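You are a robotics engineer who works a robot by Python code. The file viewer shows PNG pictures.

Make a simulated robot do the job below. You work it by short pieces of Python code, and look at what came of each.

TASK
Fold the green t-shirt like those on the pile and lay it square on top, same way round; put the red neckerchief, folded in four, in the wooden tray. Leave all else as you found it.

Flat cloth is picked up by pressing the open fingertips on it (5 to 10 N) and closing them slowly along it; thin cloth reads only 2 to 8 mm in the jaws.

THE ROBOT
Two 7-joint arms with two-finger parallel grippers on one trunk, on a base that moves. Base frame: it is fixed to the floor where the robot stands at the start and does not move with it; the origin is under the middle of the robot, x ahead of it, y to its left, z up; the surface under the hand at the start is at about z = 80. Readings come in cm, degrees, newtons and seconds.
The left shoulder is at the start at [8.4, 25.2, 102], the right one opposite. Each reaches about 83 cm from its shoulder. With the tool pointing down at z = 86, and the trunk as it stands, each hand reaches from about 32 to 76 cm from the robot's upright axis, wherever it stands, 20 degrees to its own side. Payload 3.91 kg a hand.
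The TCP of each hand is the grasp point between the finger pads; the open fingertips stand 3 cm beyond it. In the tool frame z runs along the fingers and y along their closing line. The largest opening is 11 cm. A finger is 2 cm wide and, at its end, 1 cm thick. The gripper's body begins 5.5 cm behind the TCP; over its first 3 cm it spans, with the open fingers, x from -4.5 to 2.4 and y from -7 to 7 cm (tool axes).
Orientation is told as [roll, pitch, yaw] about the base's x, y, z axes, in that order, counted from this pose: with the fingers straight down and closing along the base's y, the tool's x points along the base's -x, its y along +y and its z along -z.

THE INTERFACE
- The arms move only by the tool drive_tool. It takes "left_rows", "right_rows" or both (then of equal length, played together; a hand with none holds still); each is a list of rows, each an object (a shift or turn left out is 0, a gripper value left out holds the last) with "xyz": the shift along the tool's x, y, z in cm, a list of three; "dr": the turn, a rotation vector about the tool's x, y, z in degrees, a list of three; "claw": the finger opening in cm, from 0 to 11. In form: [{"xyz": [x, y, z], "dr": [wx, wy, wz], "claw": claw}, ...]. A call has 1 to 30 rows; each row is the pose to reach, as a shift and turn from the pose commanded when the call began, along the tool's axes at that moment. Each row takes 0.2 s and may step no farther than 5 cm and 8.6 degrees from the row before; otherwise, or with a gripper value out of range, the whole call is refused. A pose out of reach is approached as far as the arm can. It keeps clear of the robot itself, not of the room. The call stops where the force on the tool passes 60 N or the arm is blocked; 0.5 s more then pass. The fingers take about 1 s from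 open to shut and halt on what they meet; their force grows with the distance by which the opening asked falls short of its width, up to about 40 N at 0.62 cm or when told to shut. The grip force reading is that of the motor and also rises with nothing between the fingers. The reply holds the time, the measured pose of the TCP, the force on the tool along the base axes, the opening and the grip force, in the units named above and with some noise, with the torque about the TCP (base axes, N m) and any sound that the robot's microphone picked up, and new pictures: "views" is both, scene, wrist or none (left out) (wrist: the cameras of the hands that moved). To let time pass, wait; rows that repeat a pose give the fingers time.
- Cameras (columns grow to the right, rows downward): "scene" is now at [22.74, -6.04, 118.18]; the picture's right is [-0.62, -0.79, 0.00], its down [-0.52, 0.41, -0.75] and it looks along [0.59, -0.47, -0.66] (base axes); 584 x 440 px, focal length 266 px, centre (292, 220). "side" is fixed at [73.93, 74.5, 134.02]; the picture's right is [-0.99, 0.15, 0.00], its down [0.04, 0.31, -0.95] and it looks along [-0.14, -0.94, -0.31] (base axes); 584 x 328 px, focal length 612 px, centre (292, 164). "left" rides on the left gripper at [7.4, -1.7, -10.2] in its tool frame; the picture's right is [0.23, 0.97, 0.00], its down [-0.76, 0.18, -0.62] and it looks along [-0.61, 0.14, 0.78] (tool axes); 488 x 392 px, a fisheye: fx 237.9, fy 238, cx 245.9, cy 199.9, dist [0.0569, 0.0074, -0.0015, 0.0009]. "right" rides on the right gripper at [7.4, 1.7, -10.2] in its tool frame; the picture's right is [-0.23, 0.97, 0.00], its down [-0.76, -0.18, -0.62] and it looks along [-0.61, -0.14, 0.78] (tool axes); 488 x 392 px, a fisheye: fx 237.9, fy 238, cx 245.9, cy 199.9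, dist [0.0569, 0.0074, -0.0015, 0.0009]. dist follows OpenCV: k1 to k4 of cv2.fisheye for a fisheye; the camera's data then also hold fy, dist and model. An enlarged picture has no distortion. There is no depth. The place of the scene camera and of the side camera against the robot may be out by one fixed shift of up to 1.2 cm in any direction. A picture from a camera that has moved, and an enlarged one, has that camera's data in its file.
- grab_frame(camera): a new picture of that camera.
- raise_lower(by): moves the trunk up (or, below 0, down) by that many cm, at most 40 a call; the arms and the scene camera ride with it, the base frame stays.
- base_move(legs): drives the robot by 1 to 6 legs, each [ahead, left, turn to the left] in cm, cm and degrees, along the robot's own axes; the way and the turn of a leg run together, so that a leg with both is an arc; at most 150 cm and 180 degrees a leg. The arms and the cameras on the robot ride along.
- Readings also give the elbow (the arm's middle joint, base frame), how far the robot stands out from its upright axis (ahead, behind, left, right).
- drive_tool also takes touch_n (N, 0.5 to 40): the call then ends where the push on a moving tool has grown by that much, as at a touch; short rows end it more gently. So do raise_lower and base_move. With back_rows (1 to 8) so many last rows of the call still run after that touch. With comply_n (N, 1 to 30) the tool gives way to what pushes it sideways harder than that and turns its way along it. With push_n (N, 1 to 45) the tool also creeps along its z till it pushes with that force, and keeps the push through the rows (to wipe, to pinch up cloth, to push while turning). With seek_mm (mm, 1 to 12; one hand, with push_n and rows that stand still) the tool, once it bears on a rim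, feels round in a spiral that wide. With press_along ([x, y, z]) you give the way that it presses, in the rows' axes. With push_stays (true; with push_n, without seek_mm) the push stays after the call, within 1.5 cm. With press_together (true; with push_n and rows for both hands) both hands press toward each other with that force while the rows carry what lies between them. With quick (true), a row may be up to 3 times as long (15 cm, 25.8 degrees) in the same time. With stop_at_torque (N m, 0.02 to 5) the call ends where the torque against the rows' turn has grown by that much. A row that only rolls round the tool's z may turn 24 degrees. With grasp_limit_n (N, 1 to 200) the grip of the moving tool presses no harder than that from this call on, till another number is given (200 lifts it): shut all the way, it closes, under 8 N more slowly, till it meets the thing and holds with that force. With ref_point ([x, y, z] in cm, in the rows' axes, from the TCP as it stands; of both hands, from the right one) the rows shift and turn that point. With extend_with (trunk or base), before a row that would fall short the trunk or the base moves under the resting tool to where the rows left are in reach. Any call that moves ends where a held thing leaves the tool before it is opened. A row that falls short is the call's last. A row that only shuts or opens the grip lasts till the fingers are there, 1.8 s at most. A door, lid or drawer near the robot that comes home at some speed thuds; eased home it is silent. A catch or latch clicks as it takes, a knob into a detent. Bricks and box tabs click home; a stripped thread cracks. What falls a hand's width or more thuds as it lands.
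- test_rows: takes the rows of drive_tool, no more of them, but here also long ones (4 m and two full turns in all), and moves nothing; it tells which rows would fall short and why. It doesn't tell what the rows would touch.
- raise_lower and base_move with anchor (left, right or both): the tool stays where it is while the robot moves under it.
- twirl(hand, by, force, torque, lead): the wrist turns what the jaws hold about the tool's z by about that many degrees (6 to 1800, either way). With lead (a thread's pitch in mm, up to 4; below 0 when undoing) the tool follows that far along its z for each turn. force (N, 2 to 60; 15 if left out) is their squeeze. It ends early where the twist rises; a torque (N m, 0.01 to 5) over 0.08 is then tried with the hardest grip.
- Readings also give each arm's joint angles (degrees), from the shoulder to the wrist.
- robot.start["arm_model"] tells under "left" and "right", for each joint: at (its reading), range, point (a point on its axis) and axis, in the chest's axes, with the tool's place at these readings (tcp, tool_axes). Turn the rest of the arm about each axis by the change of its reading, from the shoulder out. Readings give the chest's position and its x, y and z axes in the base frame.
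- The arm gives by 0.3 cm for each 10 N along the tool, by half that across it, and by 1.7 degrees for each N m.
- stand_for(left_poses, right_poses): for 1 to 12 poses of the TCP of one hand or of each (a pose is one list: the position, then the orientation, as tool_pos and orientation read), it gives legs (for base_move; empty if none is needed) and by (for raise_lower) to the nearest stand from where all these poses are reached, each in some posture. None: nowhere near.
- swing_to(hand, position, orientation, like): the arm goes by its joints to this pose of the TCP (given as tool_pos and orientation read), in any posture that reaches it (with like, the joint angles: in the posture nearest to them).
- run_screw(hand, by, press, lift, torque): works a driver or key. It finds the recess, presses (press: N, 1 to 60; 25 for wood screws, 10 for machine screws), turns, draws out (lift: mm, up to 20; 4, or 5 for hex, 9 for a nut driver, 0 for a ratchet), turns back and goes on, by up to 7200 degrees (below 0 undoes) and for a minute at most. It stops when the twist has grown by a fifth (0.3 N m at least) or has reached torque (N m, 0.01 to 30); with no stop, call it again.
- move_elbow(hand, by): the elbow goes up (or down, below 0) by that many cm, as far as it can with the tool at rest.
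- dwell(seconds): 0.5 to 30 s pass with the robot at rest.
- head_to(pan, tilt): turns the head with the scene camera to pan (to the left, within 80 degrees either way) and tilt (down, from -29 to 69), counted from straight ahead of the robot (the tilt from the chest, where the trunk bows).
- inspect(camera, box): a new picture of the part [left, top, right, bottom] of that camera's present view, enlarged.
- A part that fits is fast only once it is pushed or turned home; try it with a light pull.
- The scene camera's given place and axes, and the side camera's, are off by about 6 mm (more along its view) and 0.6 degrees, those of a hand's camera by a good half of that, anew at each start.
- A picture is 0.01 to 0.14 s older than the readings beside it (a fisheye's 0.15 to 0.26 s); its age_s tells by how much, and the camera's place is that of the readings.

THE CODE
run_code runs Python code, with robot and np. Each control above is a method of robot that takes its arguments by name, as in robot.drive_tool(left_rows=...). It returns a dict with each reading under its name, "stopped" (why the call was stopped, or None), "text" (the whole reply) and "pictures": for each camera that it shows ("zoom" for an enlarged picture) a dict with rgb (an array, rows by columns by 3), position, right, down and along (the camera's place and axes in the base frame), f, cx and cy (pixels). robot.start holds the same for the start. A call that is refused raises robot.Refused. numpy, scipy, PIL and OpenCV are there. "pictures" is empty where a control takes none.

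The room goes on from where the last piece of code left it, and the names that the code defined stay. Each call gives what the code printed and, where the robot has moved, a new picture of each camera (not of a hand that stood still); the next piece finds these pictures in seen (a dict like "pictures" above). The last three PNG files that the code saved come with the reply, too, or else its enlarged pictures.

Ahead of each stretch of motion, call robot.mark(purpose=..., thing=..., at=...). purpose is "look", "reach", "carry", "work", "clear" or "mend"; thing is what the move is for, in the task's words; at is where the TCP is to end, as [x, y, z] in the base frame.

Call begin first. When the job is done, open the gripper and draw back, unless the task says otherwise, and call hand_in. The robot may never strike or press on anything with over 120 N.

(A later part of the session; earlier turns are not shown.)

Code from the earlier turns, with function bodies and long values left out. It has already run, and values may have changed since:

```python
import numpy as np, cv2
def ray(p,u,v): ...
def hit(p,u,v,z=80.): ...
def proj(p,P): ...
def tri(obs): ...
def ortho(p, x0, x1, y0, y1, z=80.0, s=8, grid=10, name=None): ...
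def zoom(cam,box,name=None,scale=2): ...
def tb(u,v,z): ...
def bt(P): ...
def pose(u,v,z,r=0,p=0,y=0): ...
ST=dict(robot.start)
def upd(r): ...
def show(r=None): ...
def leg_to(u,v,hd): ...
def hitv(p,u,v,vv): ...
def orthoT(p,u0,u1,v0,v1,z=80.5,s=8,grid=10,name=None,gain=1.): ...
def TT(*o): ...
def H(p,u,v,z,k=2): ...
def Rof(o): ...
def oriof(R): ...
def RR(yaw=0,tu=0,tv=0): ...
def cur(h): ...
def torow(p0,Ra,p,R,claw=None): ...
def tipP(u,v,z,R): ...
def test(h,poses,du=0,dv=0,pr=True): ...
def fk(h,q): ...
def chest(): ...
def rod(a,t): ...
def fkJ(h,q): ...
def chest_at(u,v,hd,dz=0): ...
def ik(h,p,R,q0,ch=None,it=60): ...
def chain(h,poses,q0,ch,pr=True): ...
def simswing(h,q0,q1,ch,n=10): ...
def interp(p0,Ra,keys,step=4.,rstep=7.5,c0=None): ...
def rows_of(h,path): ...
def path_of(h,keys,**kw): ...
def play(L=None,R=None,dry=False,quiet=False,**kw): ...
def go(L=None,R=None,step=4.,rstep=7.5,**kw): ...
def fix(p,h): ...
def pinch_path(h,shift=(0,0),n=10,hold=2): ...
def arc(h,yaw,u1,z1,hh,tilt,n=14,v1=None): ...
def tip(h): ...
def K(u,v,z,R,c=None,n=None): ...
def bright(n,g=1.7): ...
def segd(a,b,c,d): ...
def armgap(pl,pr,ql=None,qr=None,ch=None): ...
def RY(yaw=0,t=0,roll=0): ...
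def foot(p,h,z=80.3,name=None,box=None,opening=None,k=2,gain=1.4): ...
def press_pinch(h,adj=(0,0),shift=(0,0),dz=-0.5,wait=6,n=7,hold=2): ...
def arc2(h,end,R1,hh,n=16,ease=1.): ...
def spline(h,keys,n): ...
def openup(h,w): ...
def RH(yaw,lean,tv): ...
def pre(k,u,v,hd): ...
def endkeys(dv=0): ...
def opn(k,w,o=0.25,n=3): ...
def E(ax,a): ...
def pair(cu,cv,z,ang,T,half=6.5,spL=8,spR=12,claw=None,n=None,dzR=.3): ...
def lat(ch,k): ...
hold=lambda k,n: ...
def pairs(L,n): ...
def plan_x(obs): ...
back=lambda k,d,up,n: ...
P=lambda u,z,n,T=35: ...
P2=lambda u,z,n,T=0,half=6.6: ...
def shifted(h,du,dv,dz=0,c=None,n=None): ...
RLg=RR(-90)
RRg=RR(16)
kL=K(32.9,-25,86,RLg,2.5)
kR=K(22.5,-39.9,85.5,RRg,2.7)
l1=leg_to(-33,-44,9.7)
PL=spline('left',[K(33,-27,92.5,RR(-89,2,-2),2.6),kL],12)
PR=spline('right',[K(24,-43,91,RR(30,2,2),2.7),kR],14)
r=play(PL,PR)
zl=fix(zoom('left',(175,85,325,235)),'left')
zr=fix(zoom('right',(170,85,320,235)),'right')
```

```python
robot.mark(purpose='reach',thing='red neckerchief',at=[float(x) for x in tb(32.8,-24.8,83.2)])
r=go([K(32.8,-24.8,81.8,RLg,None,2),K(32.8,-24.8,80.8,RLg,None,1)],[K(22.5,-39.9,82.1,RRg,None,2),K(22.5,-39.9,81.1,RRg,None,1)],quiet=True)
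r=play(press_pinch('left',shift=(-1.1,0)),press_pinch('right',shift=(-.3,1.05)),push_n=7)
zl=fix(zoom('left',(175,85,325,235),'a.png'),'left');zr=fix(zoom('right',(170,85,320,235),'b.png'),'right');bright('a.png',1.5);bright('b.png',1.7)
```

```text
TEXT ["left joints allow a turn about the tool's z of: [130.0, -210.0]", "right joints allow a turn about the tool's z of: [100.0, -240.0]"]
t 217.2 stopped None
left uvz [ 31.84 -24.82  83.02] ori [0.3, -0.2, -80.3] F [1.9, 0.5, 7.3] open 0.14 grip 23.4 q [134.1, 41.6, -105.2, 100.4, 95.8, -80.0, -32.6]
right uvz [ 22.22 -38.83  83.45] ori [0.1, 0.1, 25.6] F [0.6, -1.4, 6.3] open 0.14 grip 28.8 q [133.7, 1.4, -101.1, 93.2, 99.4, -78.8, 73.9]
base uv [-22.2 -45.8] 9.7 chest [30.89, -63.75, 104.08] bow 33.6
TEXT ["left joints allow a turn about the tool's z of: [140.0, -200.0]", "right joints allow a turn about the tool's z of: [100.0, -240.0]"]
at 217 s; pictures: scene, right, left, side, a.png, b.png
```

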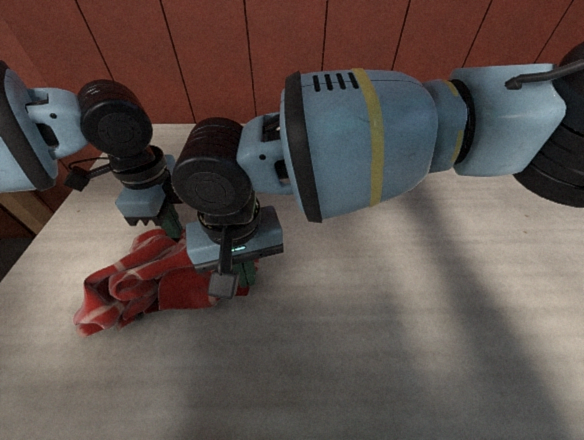

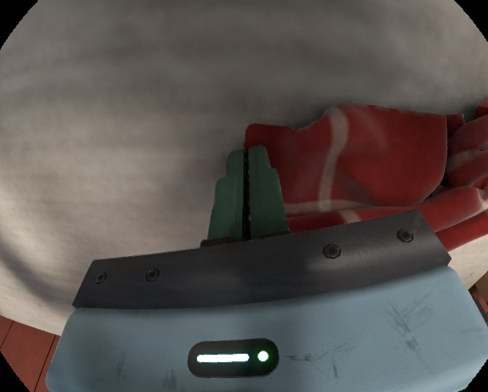

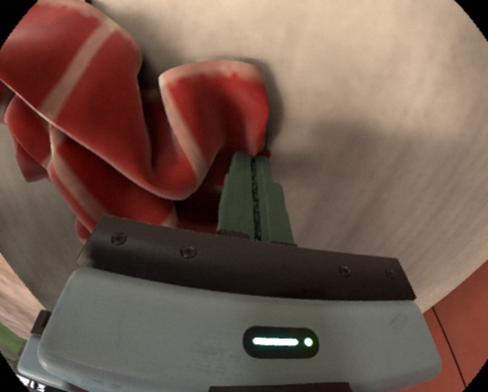

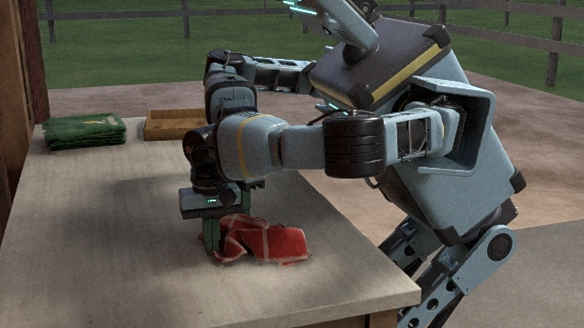

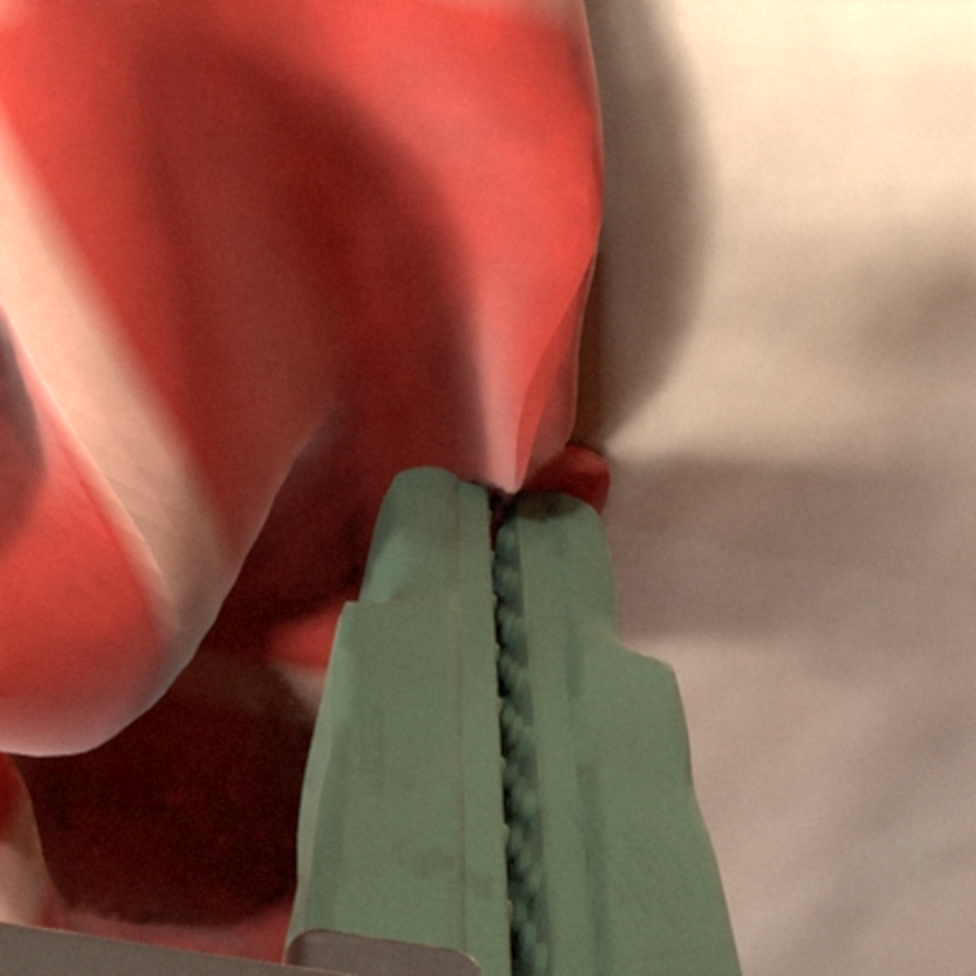

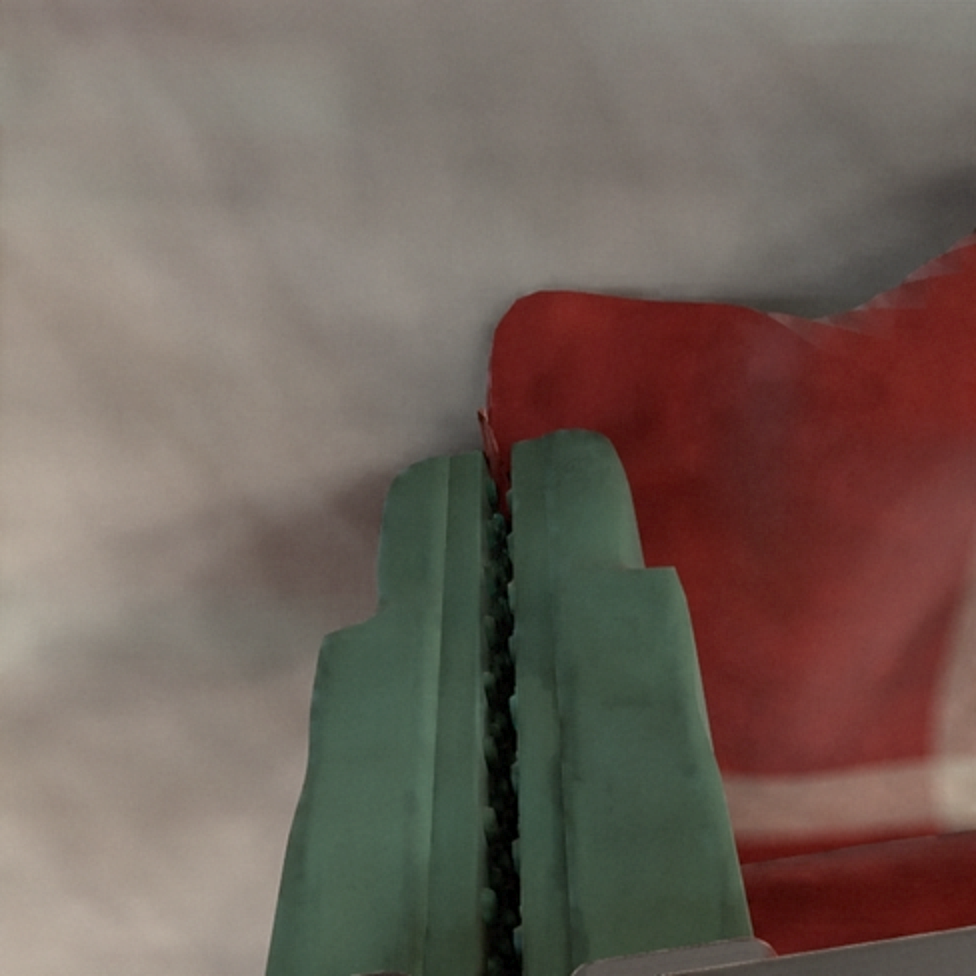

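```python
eL,eR=pair(40,-46,119,0,22,half=11.8,spL=0,spR=0)
mL,mR=pair(34,-40,101,-8,8,half=11,spL=0,spR=0)
PL=spline('left',[K(31.8,-25.2,85,RR(-92)),mL,eL],22);PR=spline('right',[K(23,-40.5,85.3,RR(28)),mR,eR],22)
print([round(float(np.linalg.norm((a[0]+3*a[1][:,2])-(b[0]+3*b[1][:,2]))),1) for a,b in zip(PL,PR)])
r=play(PL,PR,dry=True)
if 'every row' in r['text']:
    robot.mark(purpose='work',thing='red neckerchief',at=[float(x) for x in eL[0]])
    r=play(PL,PR)
```

```text
[17.3, 17.6, 17.8, 18.1, 18.4, 18.7, 19.1, 19.4, 19.8, 20.2, 20.5, 20.9, 21.3, 21.6, 21.9, 22.2, 22.4, 22.7, 22.9, 23.1, 23.4, 23.6]
22 rows: every row is in reach
t 222.3 stopped None
left uvz [ 38.94 -34.31 121.39] ori [21.9, 0.3, -80.2] F [-0.2, 1.0, -0.1] open 0.14 grip 23.4 q [163.3, 12.9, -91.6, 54.5, 102.2, -101.8, -47.3]
right uvz [ 38.98 -57.74 121.73] ori [-22.1, 0.2, 99.9] F [0.1, 0.1, 0.0] open 0.14 grip 28.7 q [159.9, 12.6, -83.5, 53.7, 95.4, -105.5, -47.8]
base uv [-22.2 -45.8] 9.7 chest [30.92, -63.71, 104.01] bow 33.6
TEXT ["left joints allow a turn about the tool's z of: [120.0, -220.0]", "right joints allow a turn about the tool's z of: [220.0, -120.0]"]
at 223 s; pictures: scene, right, left, side
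```

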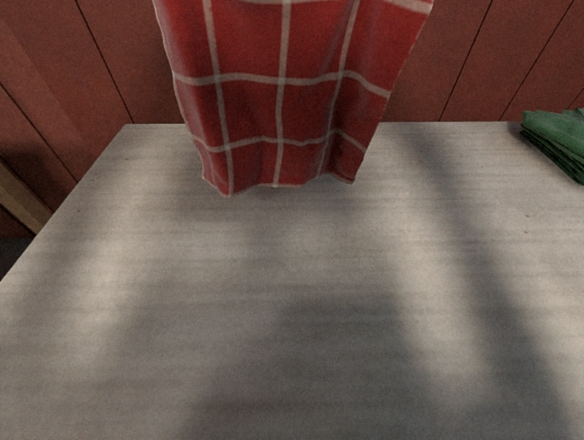

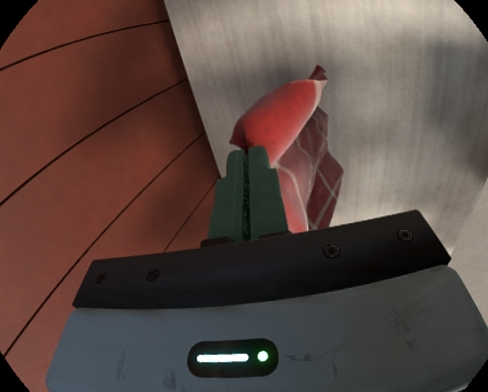

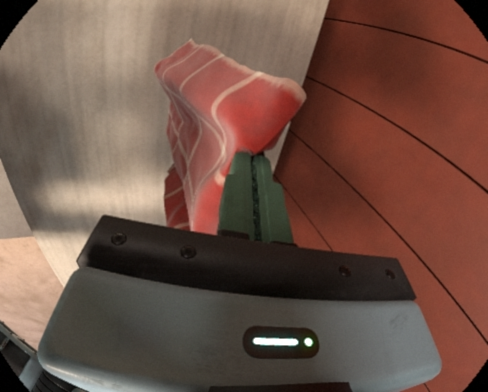

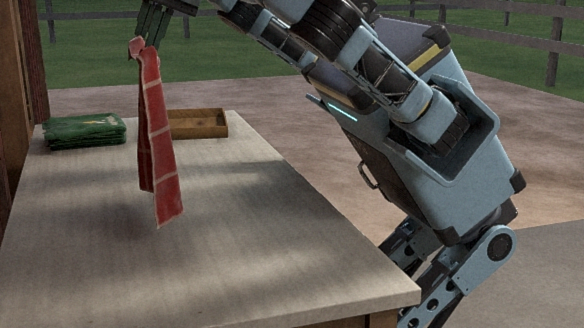

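```python
zS=zoom('scene',(140,0,450,215),'a.png');bright('a.png',1.6)
pS=zoom('side',(100,20,230,120),'b.png');bright('b.png',1.6)
zr=fix(zoom('right',(200,50,360,230),'c.png'),'right');bright('c.png',1.3)
```

```text
at 225 s; pictures: a.png, b.png, c.png
```

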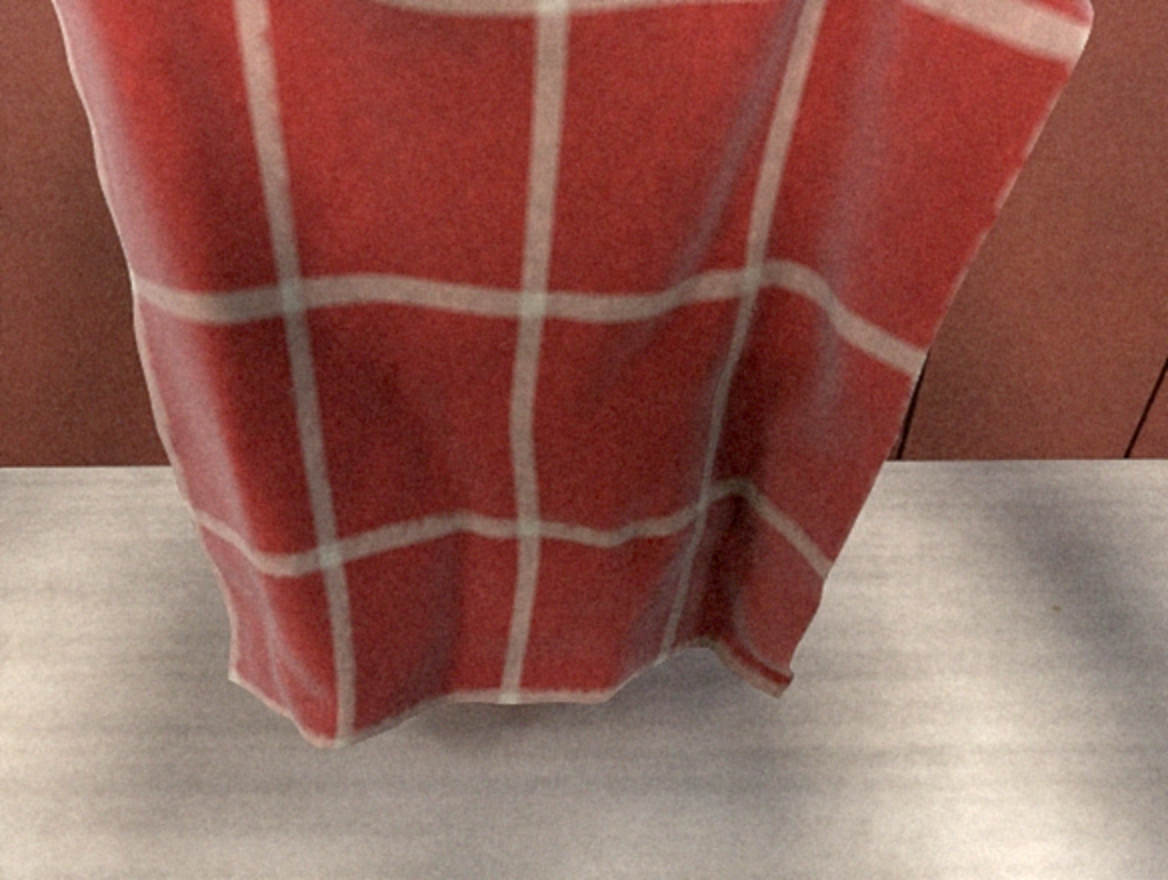

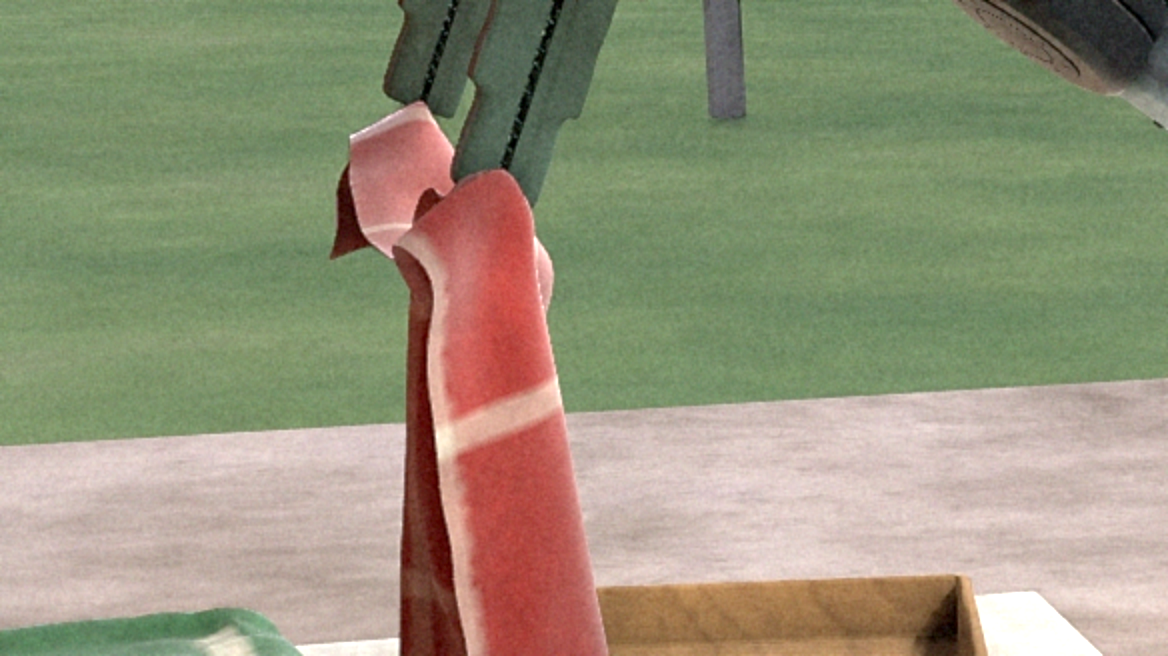

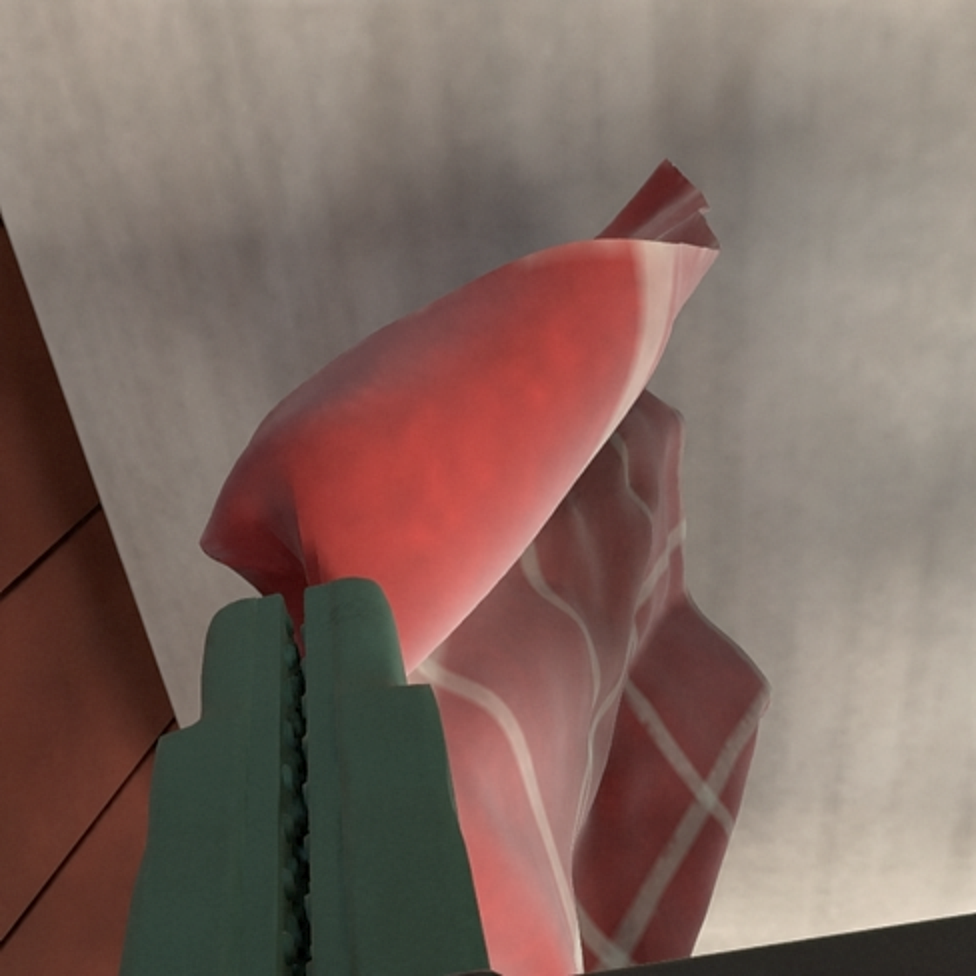

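```python
ch=chest_at(-27,-68,9.7)
ql=qr=None
for cu,z,T in [(35,119,22),(46,119,40),(52,117.5,50),(54,116,55),(45,108,48),(35,97,45),(26,88,45),(19,82,44),(17,81.2,42),(16,81.2,40),(14,84,40)]:
    a,c=pair(cu,-68,z,0,T,half=12.2,spL=0,spR=0);print(cu,z,T,end=' ');ql,qr=armgap(a,c,ql,qr,ch=ch)
print(TT((zS,232,680),(fix(seen['left'],'left'),190*2,40*2)))
pS2=zoom('side',(120,170,230,240),'b.png');bright('b.png',1.6)
zC=zoom('scene',(300,140,390,208),'a.png');bright('a.png',1.8)
```

```text
35 119 22 err 0.0 0.0 [ 160.   14.  -84.   55.   96. -105.  -47.] [ 161.   13.  -84.   54.   96. -106.  -48.] fore-fore 24.4 foreL-handR 24.4 handL-foreR 24.4 hand-hand 24.4
46 119 40 err 0.0 0.0 [149.   7. -66.  44.  63. -94. -57.] [149.   6. -65.  43.  63. -94. -58.] fore-fore 24.4 foreL-handR 24.4 handL-foreR 24.4 hand-hand 24.4
52 117.5 50 err 0.0 0.0 [142.   4. -56.  40.  46. -83. -61.] [142.   3. -55.  38.  46. -82. -62.] fore-fore 24.4 foreL-handR 24.4 handL-foreR 24.4 hand-hand 24.4
54 116 55 err 0.0 0.0 [137.   5. -55.  44.  41. -78. -59.] [138.   4. -54.  43.  40. -77. -60.] fore-fore 24.4 foreL-handR 24.4 handL-foreR 24.4 hand-hand 24.4
45 108 48 err 0.0 0.0 [136.  23. -73.  81.  58. -86. -36.] [137.  22. -73.  80.  58. -86. -36.] fore-fore 24.4 foreL-handR 24.4 handL-foreR 24.4 hand-hand 24.4
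35 97 45 err 0.0 0.0 [136.  34. -87. 111.  59. -85. -13.] [136.  34. -87. 111.  59. -85. -13.] fore-fore 24.4 foreL-handR 24.4 handL-foreR 24.4 hand-hand 24.4
26 88 45 err 0.0 0.0 [135.  37. -99. 132.  49. -87.   8.] [135.  37. -99. 132.  50. -87.   8.] fore-fore 24.4 foreL-handR 24.4 handL-foreR 24.4 hand-hand 24.4
19 82 44 err 0.6 0.5 [ 134.   33. -111.  142.   41.  -91.   25.] [ 134.   33. -111.  142.   42.  -91.   25.] fore-fore 24.2 foreL-handR 24.2 handL-foreR 24.2 hand-hand 24.2
17 81.2 42 err 2.2 2.0 [ 134.   32. -113.  142.   43.  -92.   28.] [ 135.   31. -113.  142.   44.  -92.   28.] fore-fore 23.6 foreL-handR 23.6 handL-foreR 23.6 hand-hand 23.6
16 81.2 40 err 2.8 2.6 [ 135.   32. -112.  142.   46.  -91.   29.] [ 136.   31. -112.  142.   46.  -91.   29.] fore-fore 23.4 foreL-handR 23.4 handL-foreR 23.4 hand-hand 23.4
14 84 40 err 5.5 5.3 [ 141.   31. -110.  142.   53.  -92.   32.] [ 142.   30. -110.  142.   54.  -92.   32.] fore-fore 22.2 foreL-handR 22.2 handL-foreR 22.2 hand-hand 22.2
(array([ 41.2, -29. ,  85.8]), [0.22, 0.22])
at 225 s; pictures: b.png, a.png
```

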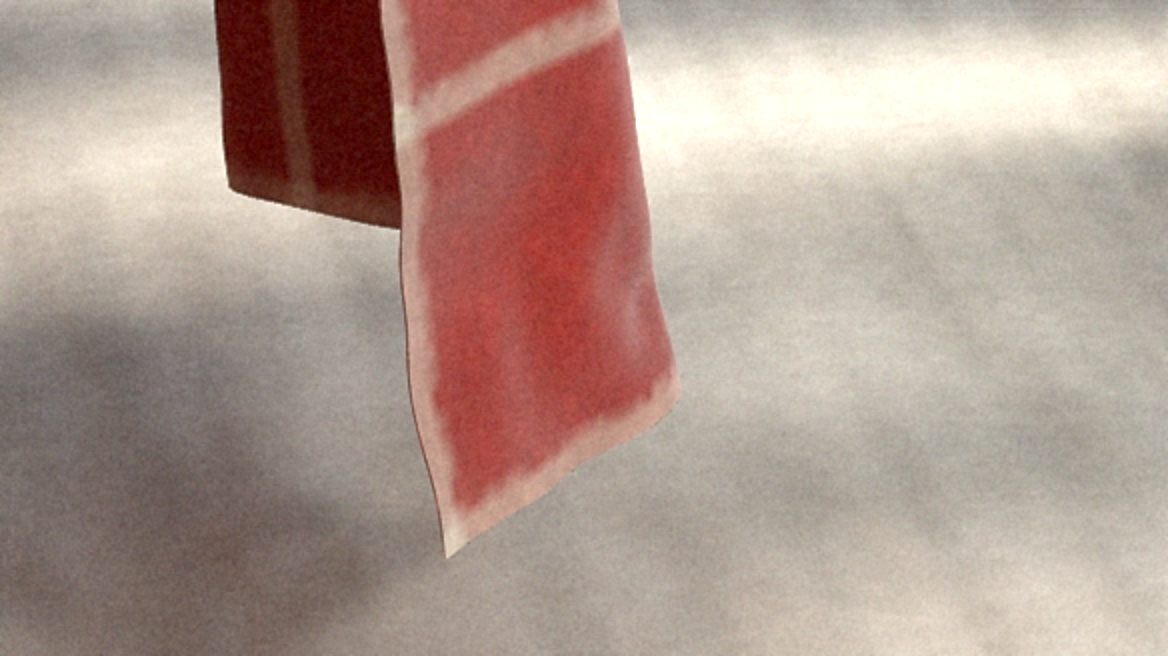

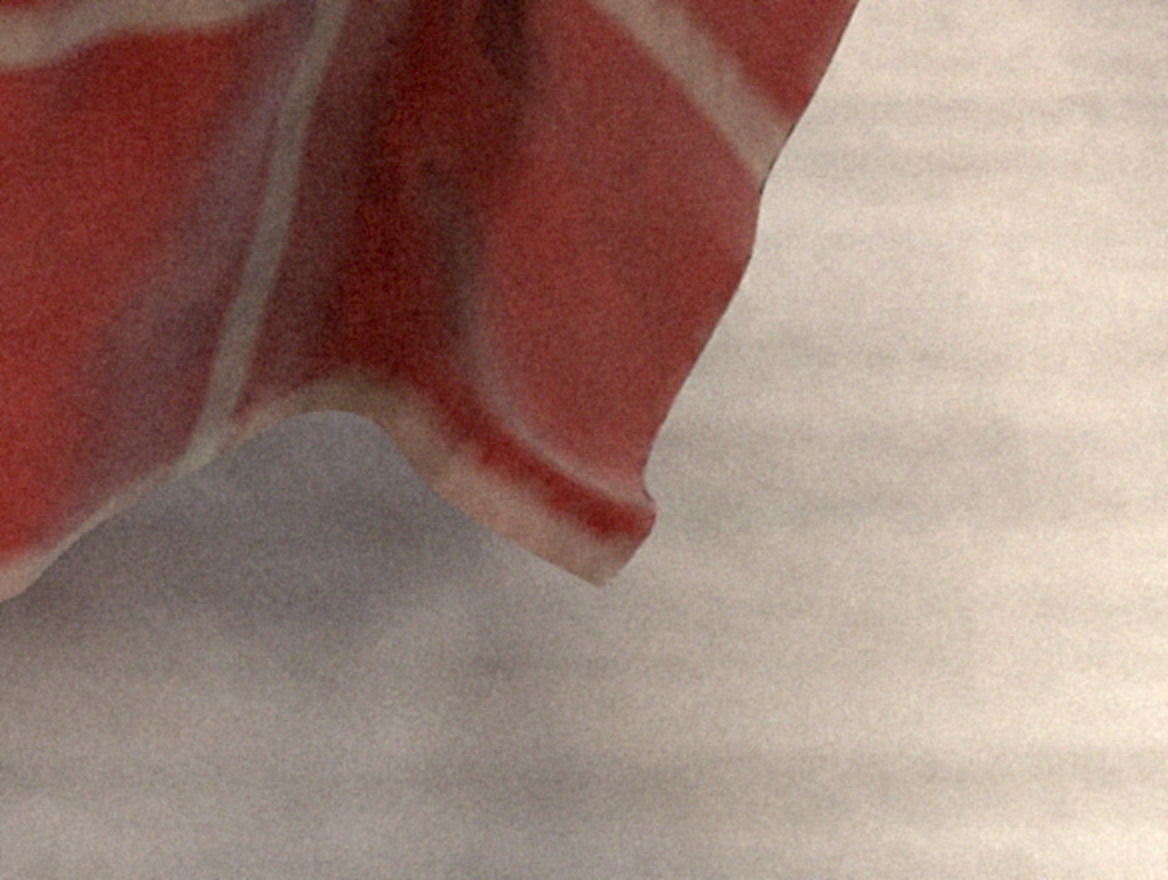

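```python
robot.mark(purpose='work',thing='red neckerchief',at=[float(x) for x in tb(20,-57,84)])
r=upd(robot.base_move(legs=[leg_to(-27,-68,9.7)]));show(r)
bv=bt(ST['robot x, y, heading'][:2])[1];bu=bt(ST['robot x, y, heading'][:2])[0];print(bu,bv)
A1=pairs([(47,-68,118.5,0,42,12,0,0),(56,-68,115.5,0,57,12,0,0)],9)
r=play(*A1,dry=True)
def pairs_from(k0,L,n):
    sv={k:ST[k] for k in('left_tool_pos','left_orientation','right_tool_pos','right_orientation')}
    ST['left_tool_pos'],ST['left_orientation']=list(k0[0][0]),list(oriof(k0[0][1]))
    ST['right_tool_pos'],ST['right_orientation']=list(k0[1][0]),list(oriof(k0[1][1]))
    o=pairs(L,n);ST.update(sv);return o
A2=pairs_from((A1[0][-1],A1[1][-1]),[(53,-68,112.6,0,55,12,0,0),(46.5,-68,107.5,0,50,12,0,0),(35,-68,96.5,0,45,12,0,0),(25.5,-68,87,0,44,12,0,0),(20.5,-68,81.6,0,42,12,0,0)],19)
PL=A1[0]+[A1[0][-1]]*2+A2[0];PR=A1[1]+[A1[1][-1]]*2+A2[1]
r=play(PL,PR,dry=True)
```

```text
t 227.9 stopped None
left uvz [ 34.01 -56.57 121.38] ori [21.9, 0.3, -80.0] F [-0.1, 0.7, 0.3] open 0.14 grip 23.3 q [163.3, 12.9, -91.6, 54.6, 102.2, -101.8, -47.3]
right uvz [ 34.13 -80.01 121.68] ori [-22.1, 0.2, 100.1] F [0.0, -0.1, -0.1] open 0.14 grip 28.0 q [159.9, 12.6, -83.5, 53.7, 95.4, -105.5, -47.7]
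base uv [-26.6 -67.8] 9.8 chest [29.89, -86.65, 104.01] bow 33.6
-26.61661582157755 -67.81490073875024
9 rows: every row is in reach
30 rows: every row is in reach
at 229 s; pictures: scene, right, left, side
```

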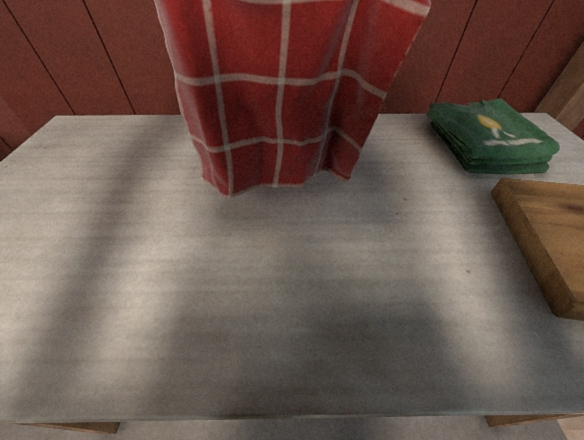

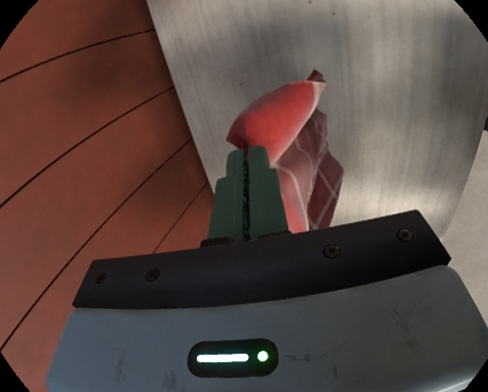

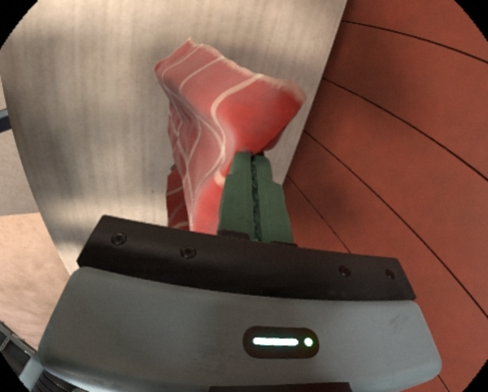

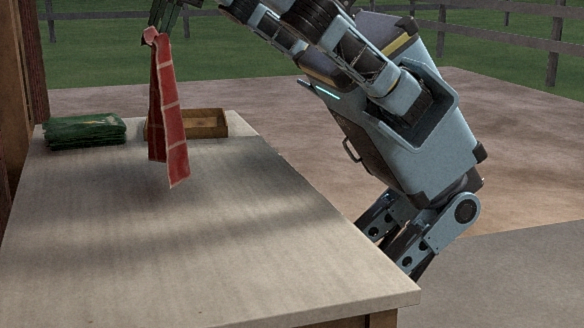

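```python
robot.mark(purpose='work',thing='red neckerchief',at=[float(x) for x in PL[-1][0]])
r=play(PL,PR)
zS=zoom('scene',(120,120,460,376),'a.png');bright('a.png',1.6)
pS=zoom('side',(120,120,330,238),'b.png');bright('b.png',1.5)
```

```text
t 236.2 stopped None
left uvz [ 18.44 -56.02  83.82] ori [42.0, -0.1, -80.4] F [-0.5, 1.9, 0.4] open 0.14 grip 22.8 q [137.0, 33.1, -113.5, 139.4, 44.0, -85.5, 23.5]
right uvz [ 18.4  -79.95  84.16] ori [-41.8, -0.1, 99.5] F [-0.3, 0.3, -0.1] open 0.14 grip 28.2 q [133.3, 33.2, -108.9, 139.0, 44.4, -88.9, 21.4]
base uv [-26.6 -67.8] 9.8 chest [29.91, -86.65, 103.9] bow 33.7
TEXT ["left joints allow a turn about the tool's z of: [220.0, -190.0]", "right joints allow a turn about the tool's z of: [190.0, -220.0]"]
at 236 s; pictures: scene, right, left, side, a.png, b.png
```

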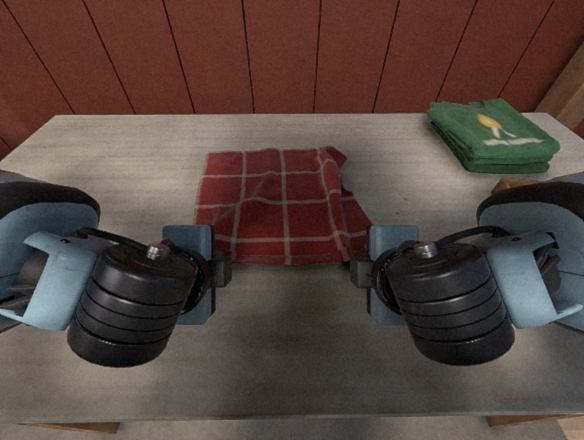

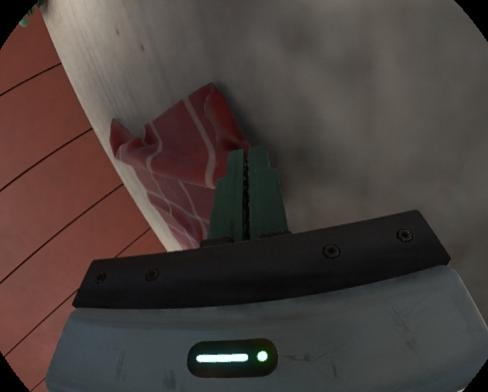

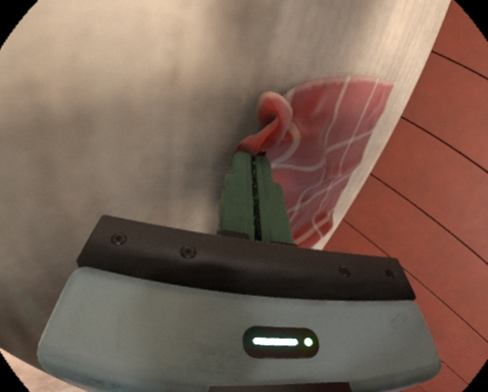

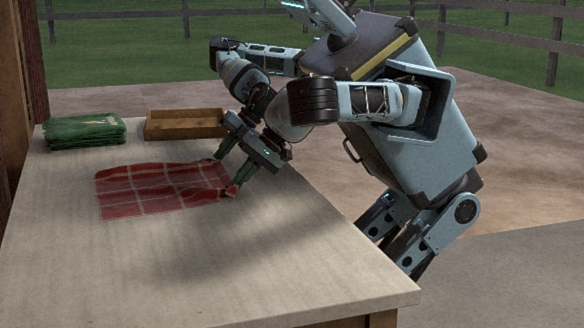

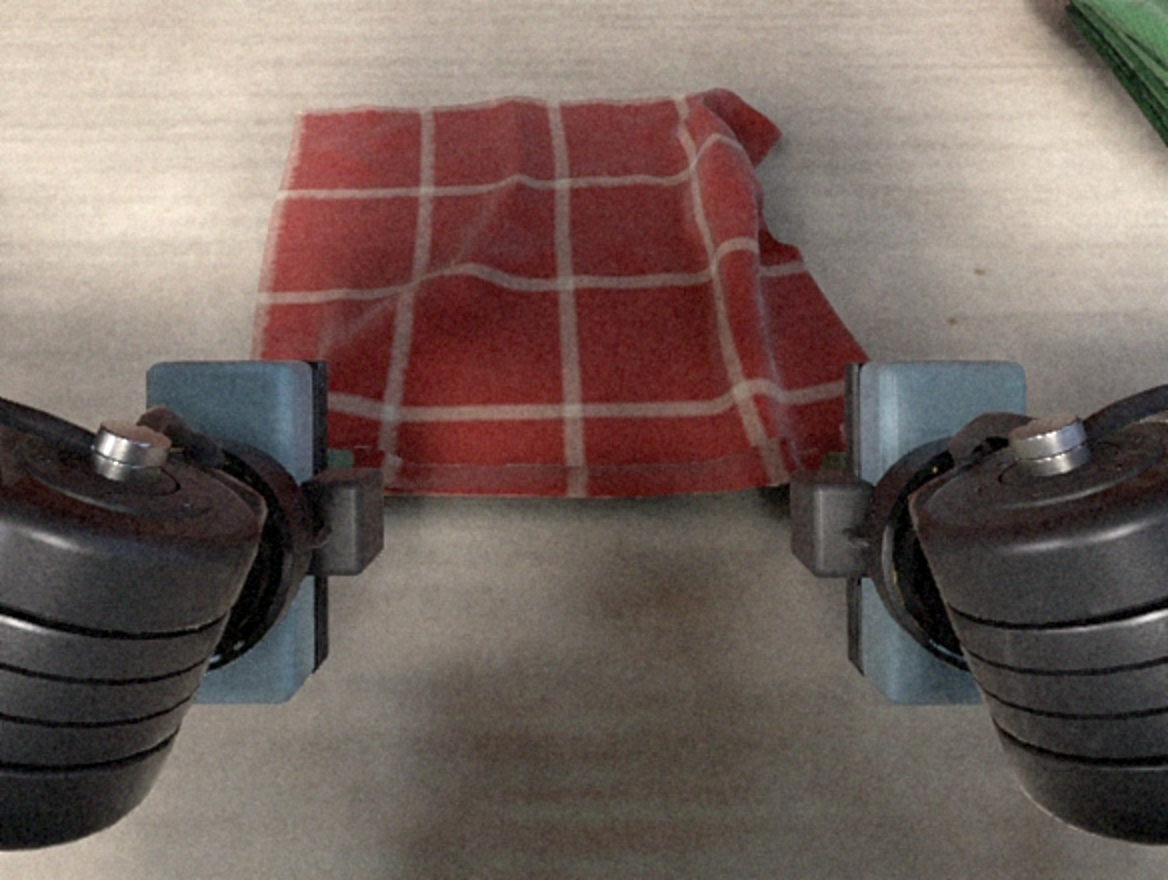

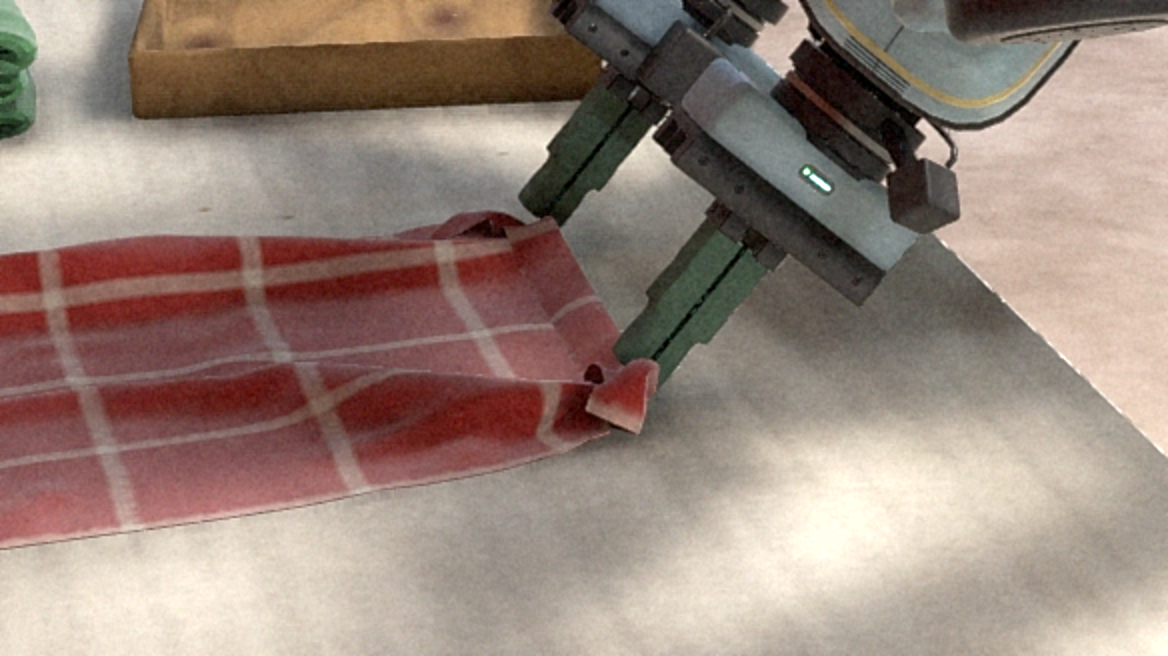

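```python
zl=fix(zoom('left',(215,60,335,180),'a.png'),'left');bright('a.png',1.3)
zr=fix(zoom('right',(100,60,280,240),'b.png'),'right');bright('b.png',2.2)
zC=zoom('scene',(300,135,390,203),'c.png');bright('c.png',2.0)
```

```text
at 236 s; pictures: a.png, b.png, c.png
```

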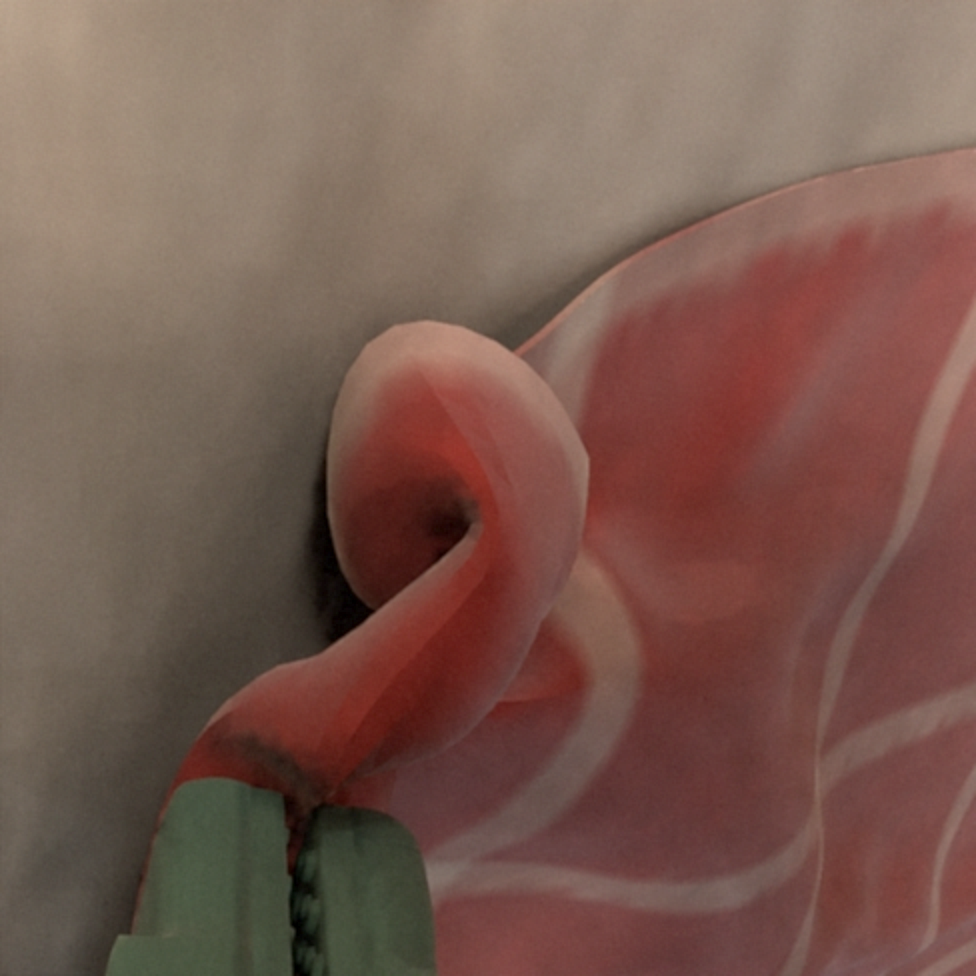

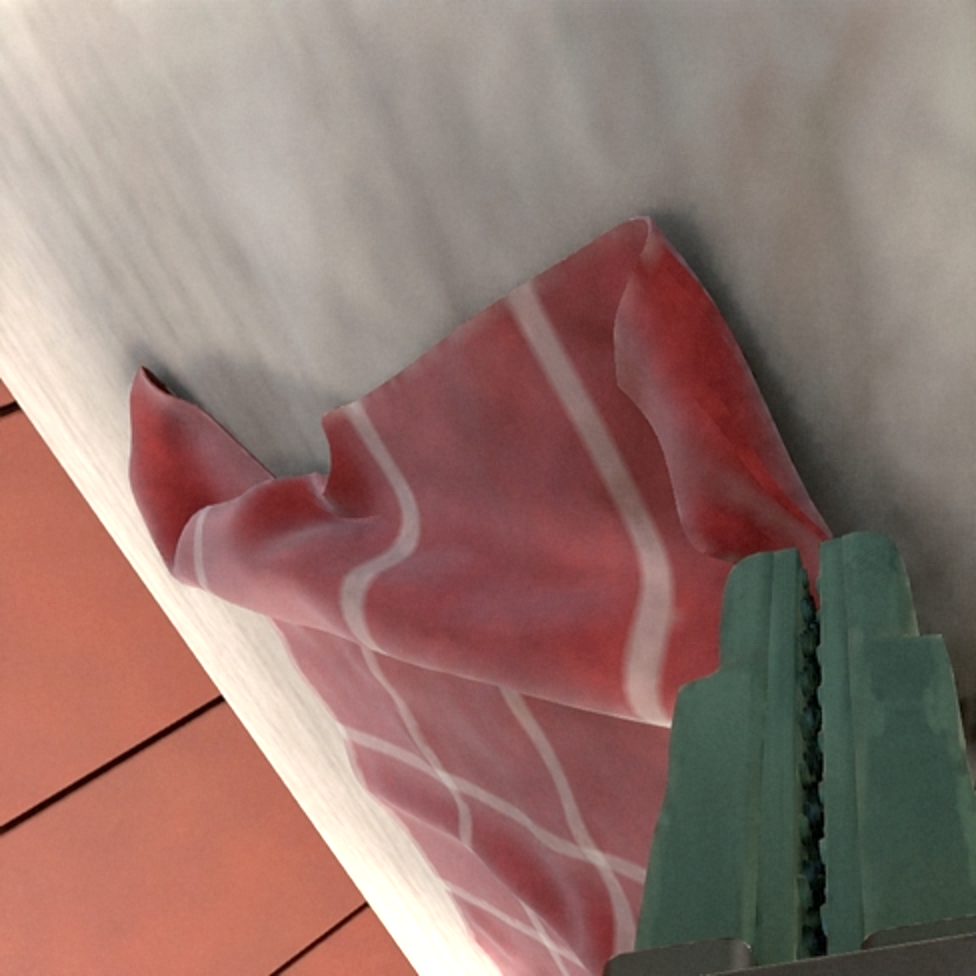

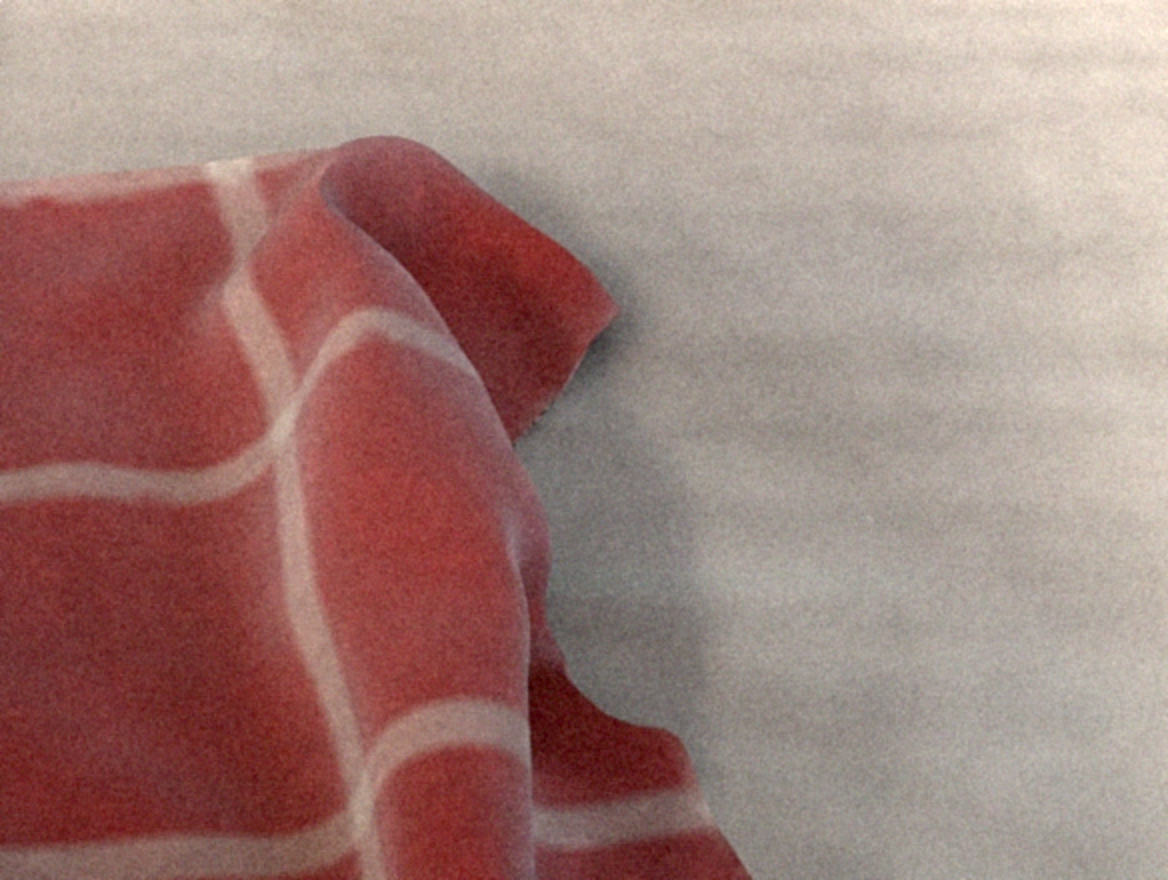

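```python
oL=openup('left',1.5);oR=openup('right',1.5)
b1=pair(18.2,-68,83.6,0,36,12,0,0,1.5,3);b2=pair(18.5,-68,88,0,8,13,0,0,1.5,5)
r=go([oL,b1[0],b2[0]],[oR,b1[1],b2[1]],dry=True)
if 'every row' in r['text']:
    robot.mark(purpose='clear',thing='red neckerchief',at=[float(x) for x in b2[0][0]])
    r=go([oL,b1[0],b2[0]],[oR,b1[1],b2[1]])
    zl=fix(zoom('left',(150,30,370,250),'a.png'),'left');bright('a.png',1.3)
    zr=fix(zoom('right',(120,30,340,250),'b.png'),'right');bright('b.png',1.8)
    pS=zoom('side',(150,140,270,208),'c.png');bright('c.png',1.6)
```

```text
11 rows: every row is in reach
t 239.6 stopped None
left uvz [ 18.15 -55.09  90.96] ori [7.9, 0.1, -80.3] F [-0.3, 0.3, 0.2] open 1.46 grip 0.1 q [144.2, 37.3, -99.6, 121.0, 97.1, -83.3, -7.7]
right uvz [ 18.23 -81.07  91.24] ori [-8.2, 0.0, 100.1] F [-0.2, 0.3, -0.5] open 1.54 grip 0.0 q [139.9, 37.2, -94.3, 120.8, 95.3, -87.1, -7.1]
base uv [-26.6 -67.8] 9.8 chest [29.9, -86.64, 103.98] bow 33.6
TEXT ["left joints allow a turn about the tool's z of: [160.0, -180.0]", "right joints allow a turn about the tool's z of: [180.0, -160.0]"]
at 240 s; pictures: scene, right, left, side, a.png, b.png, c.png
```

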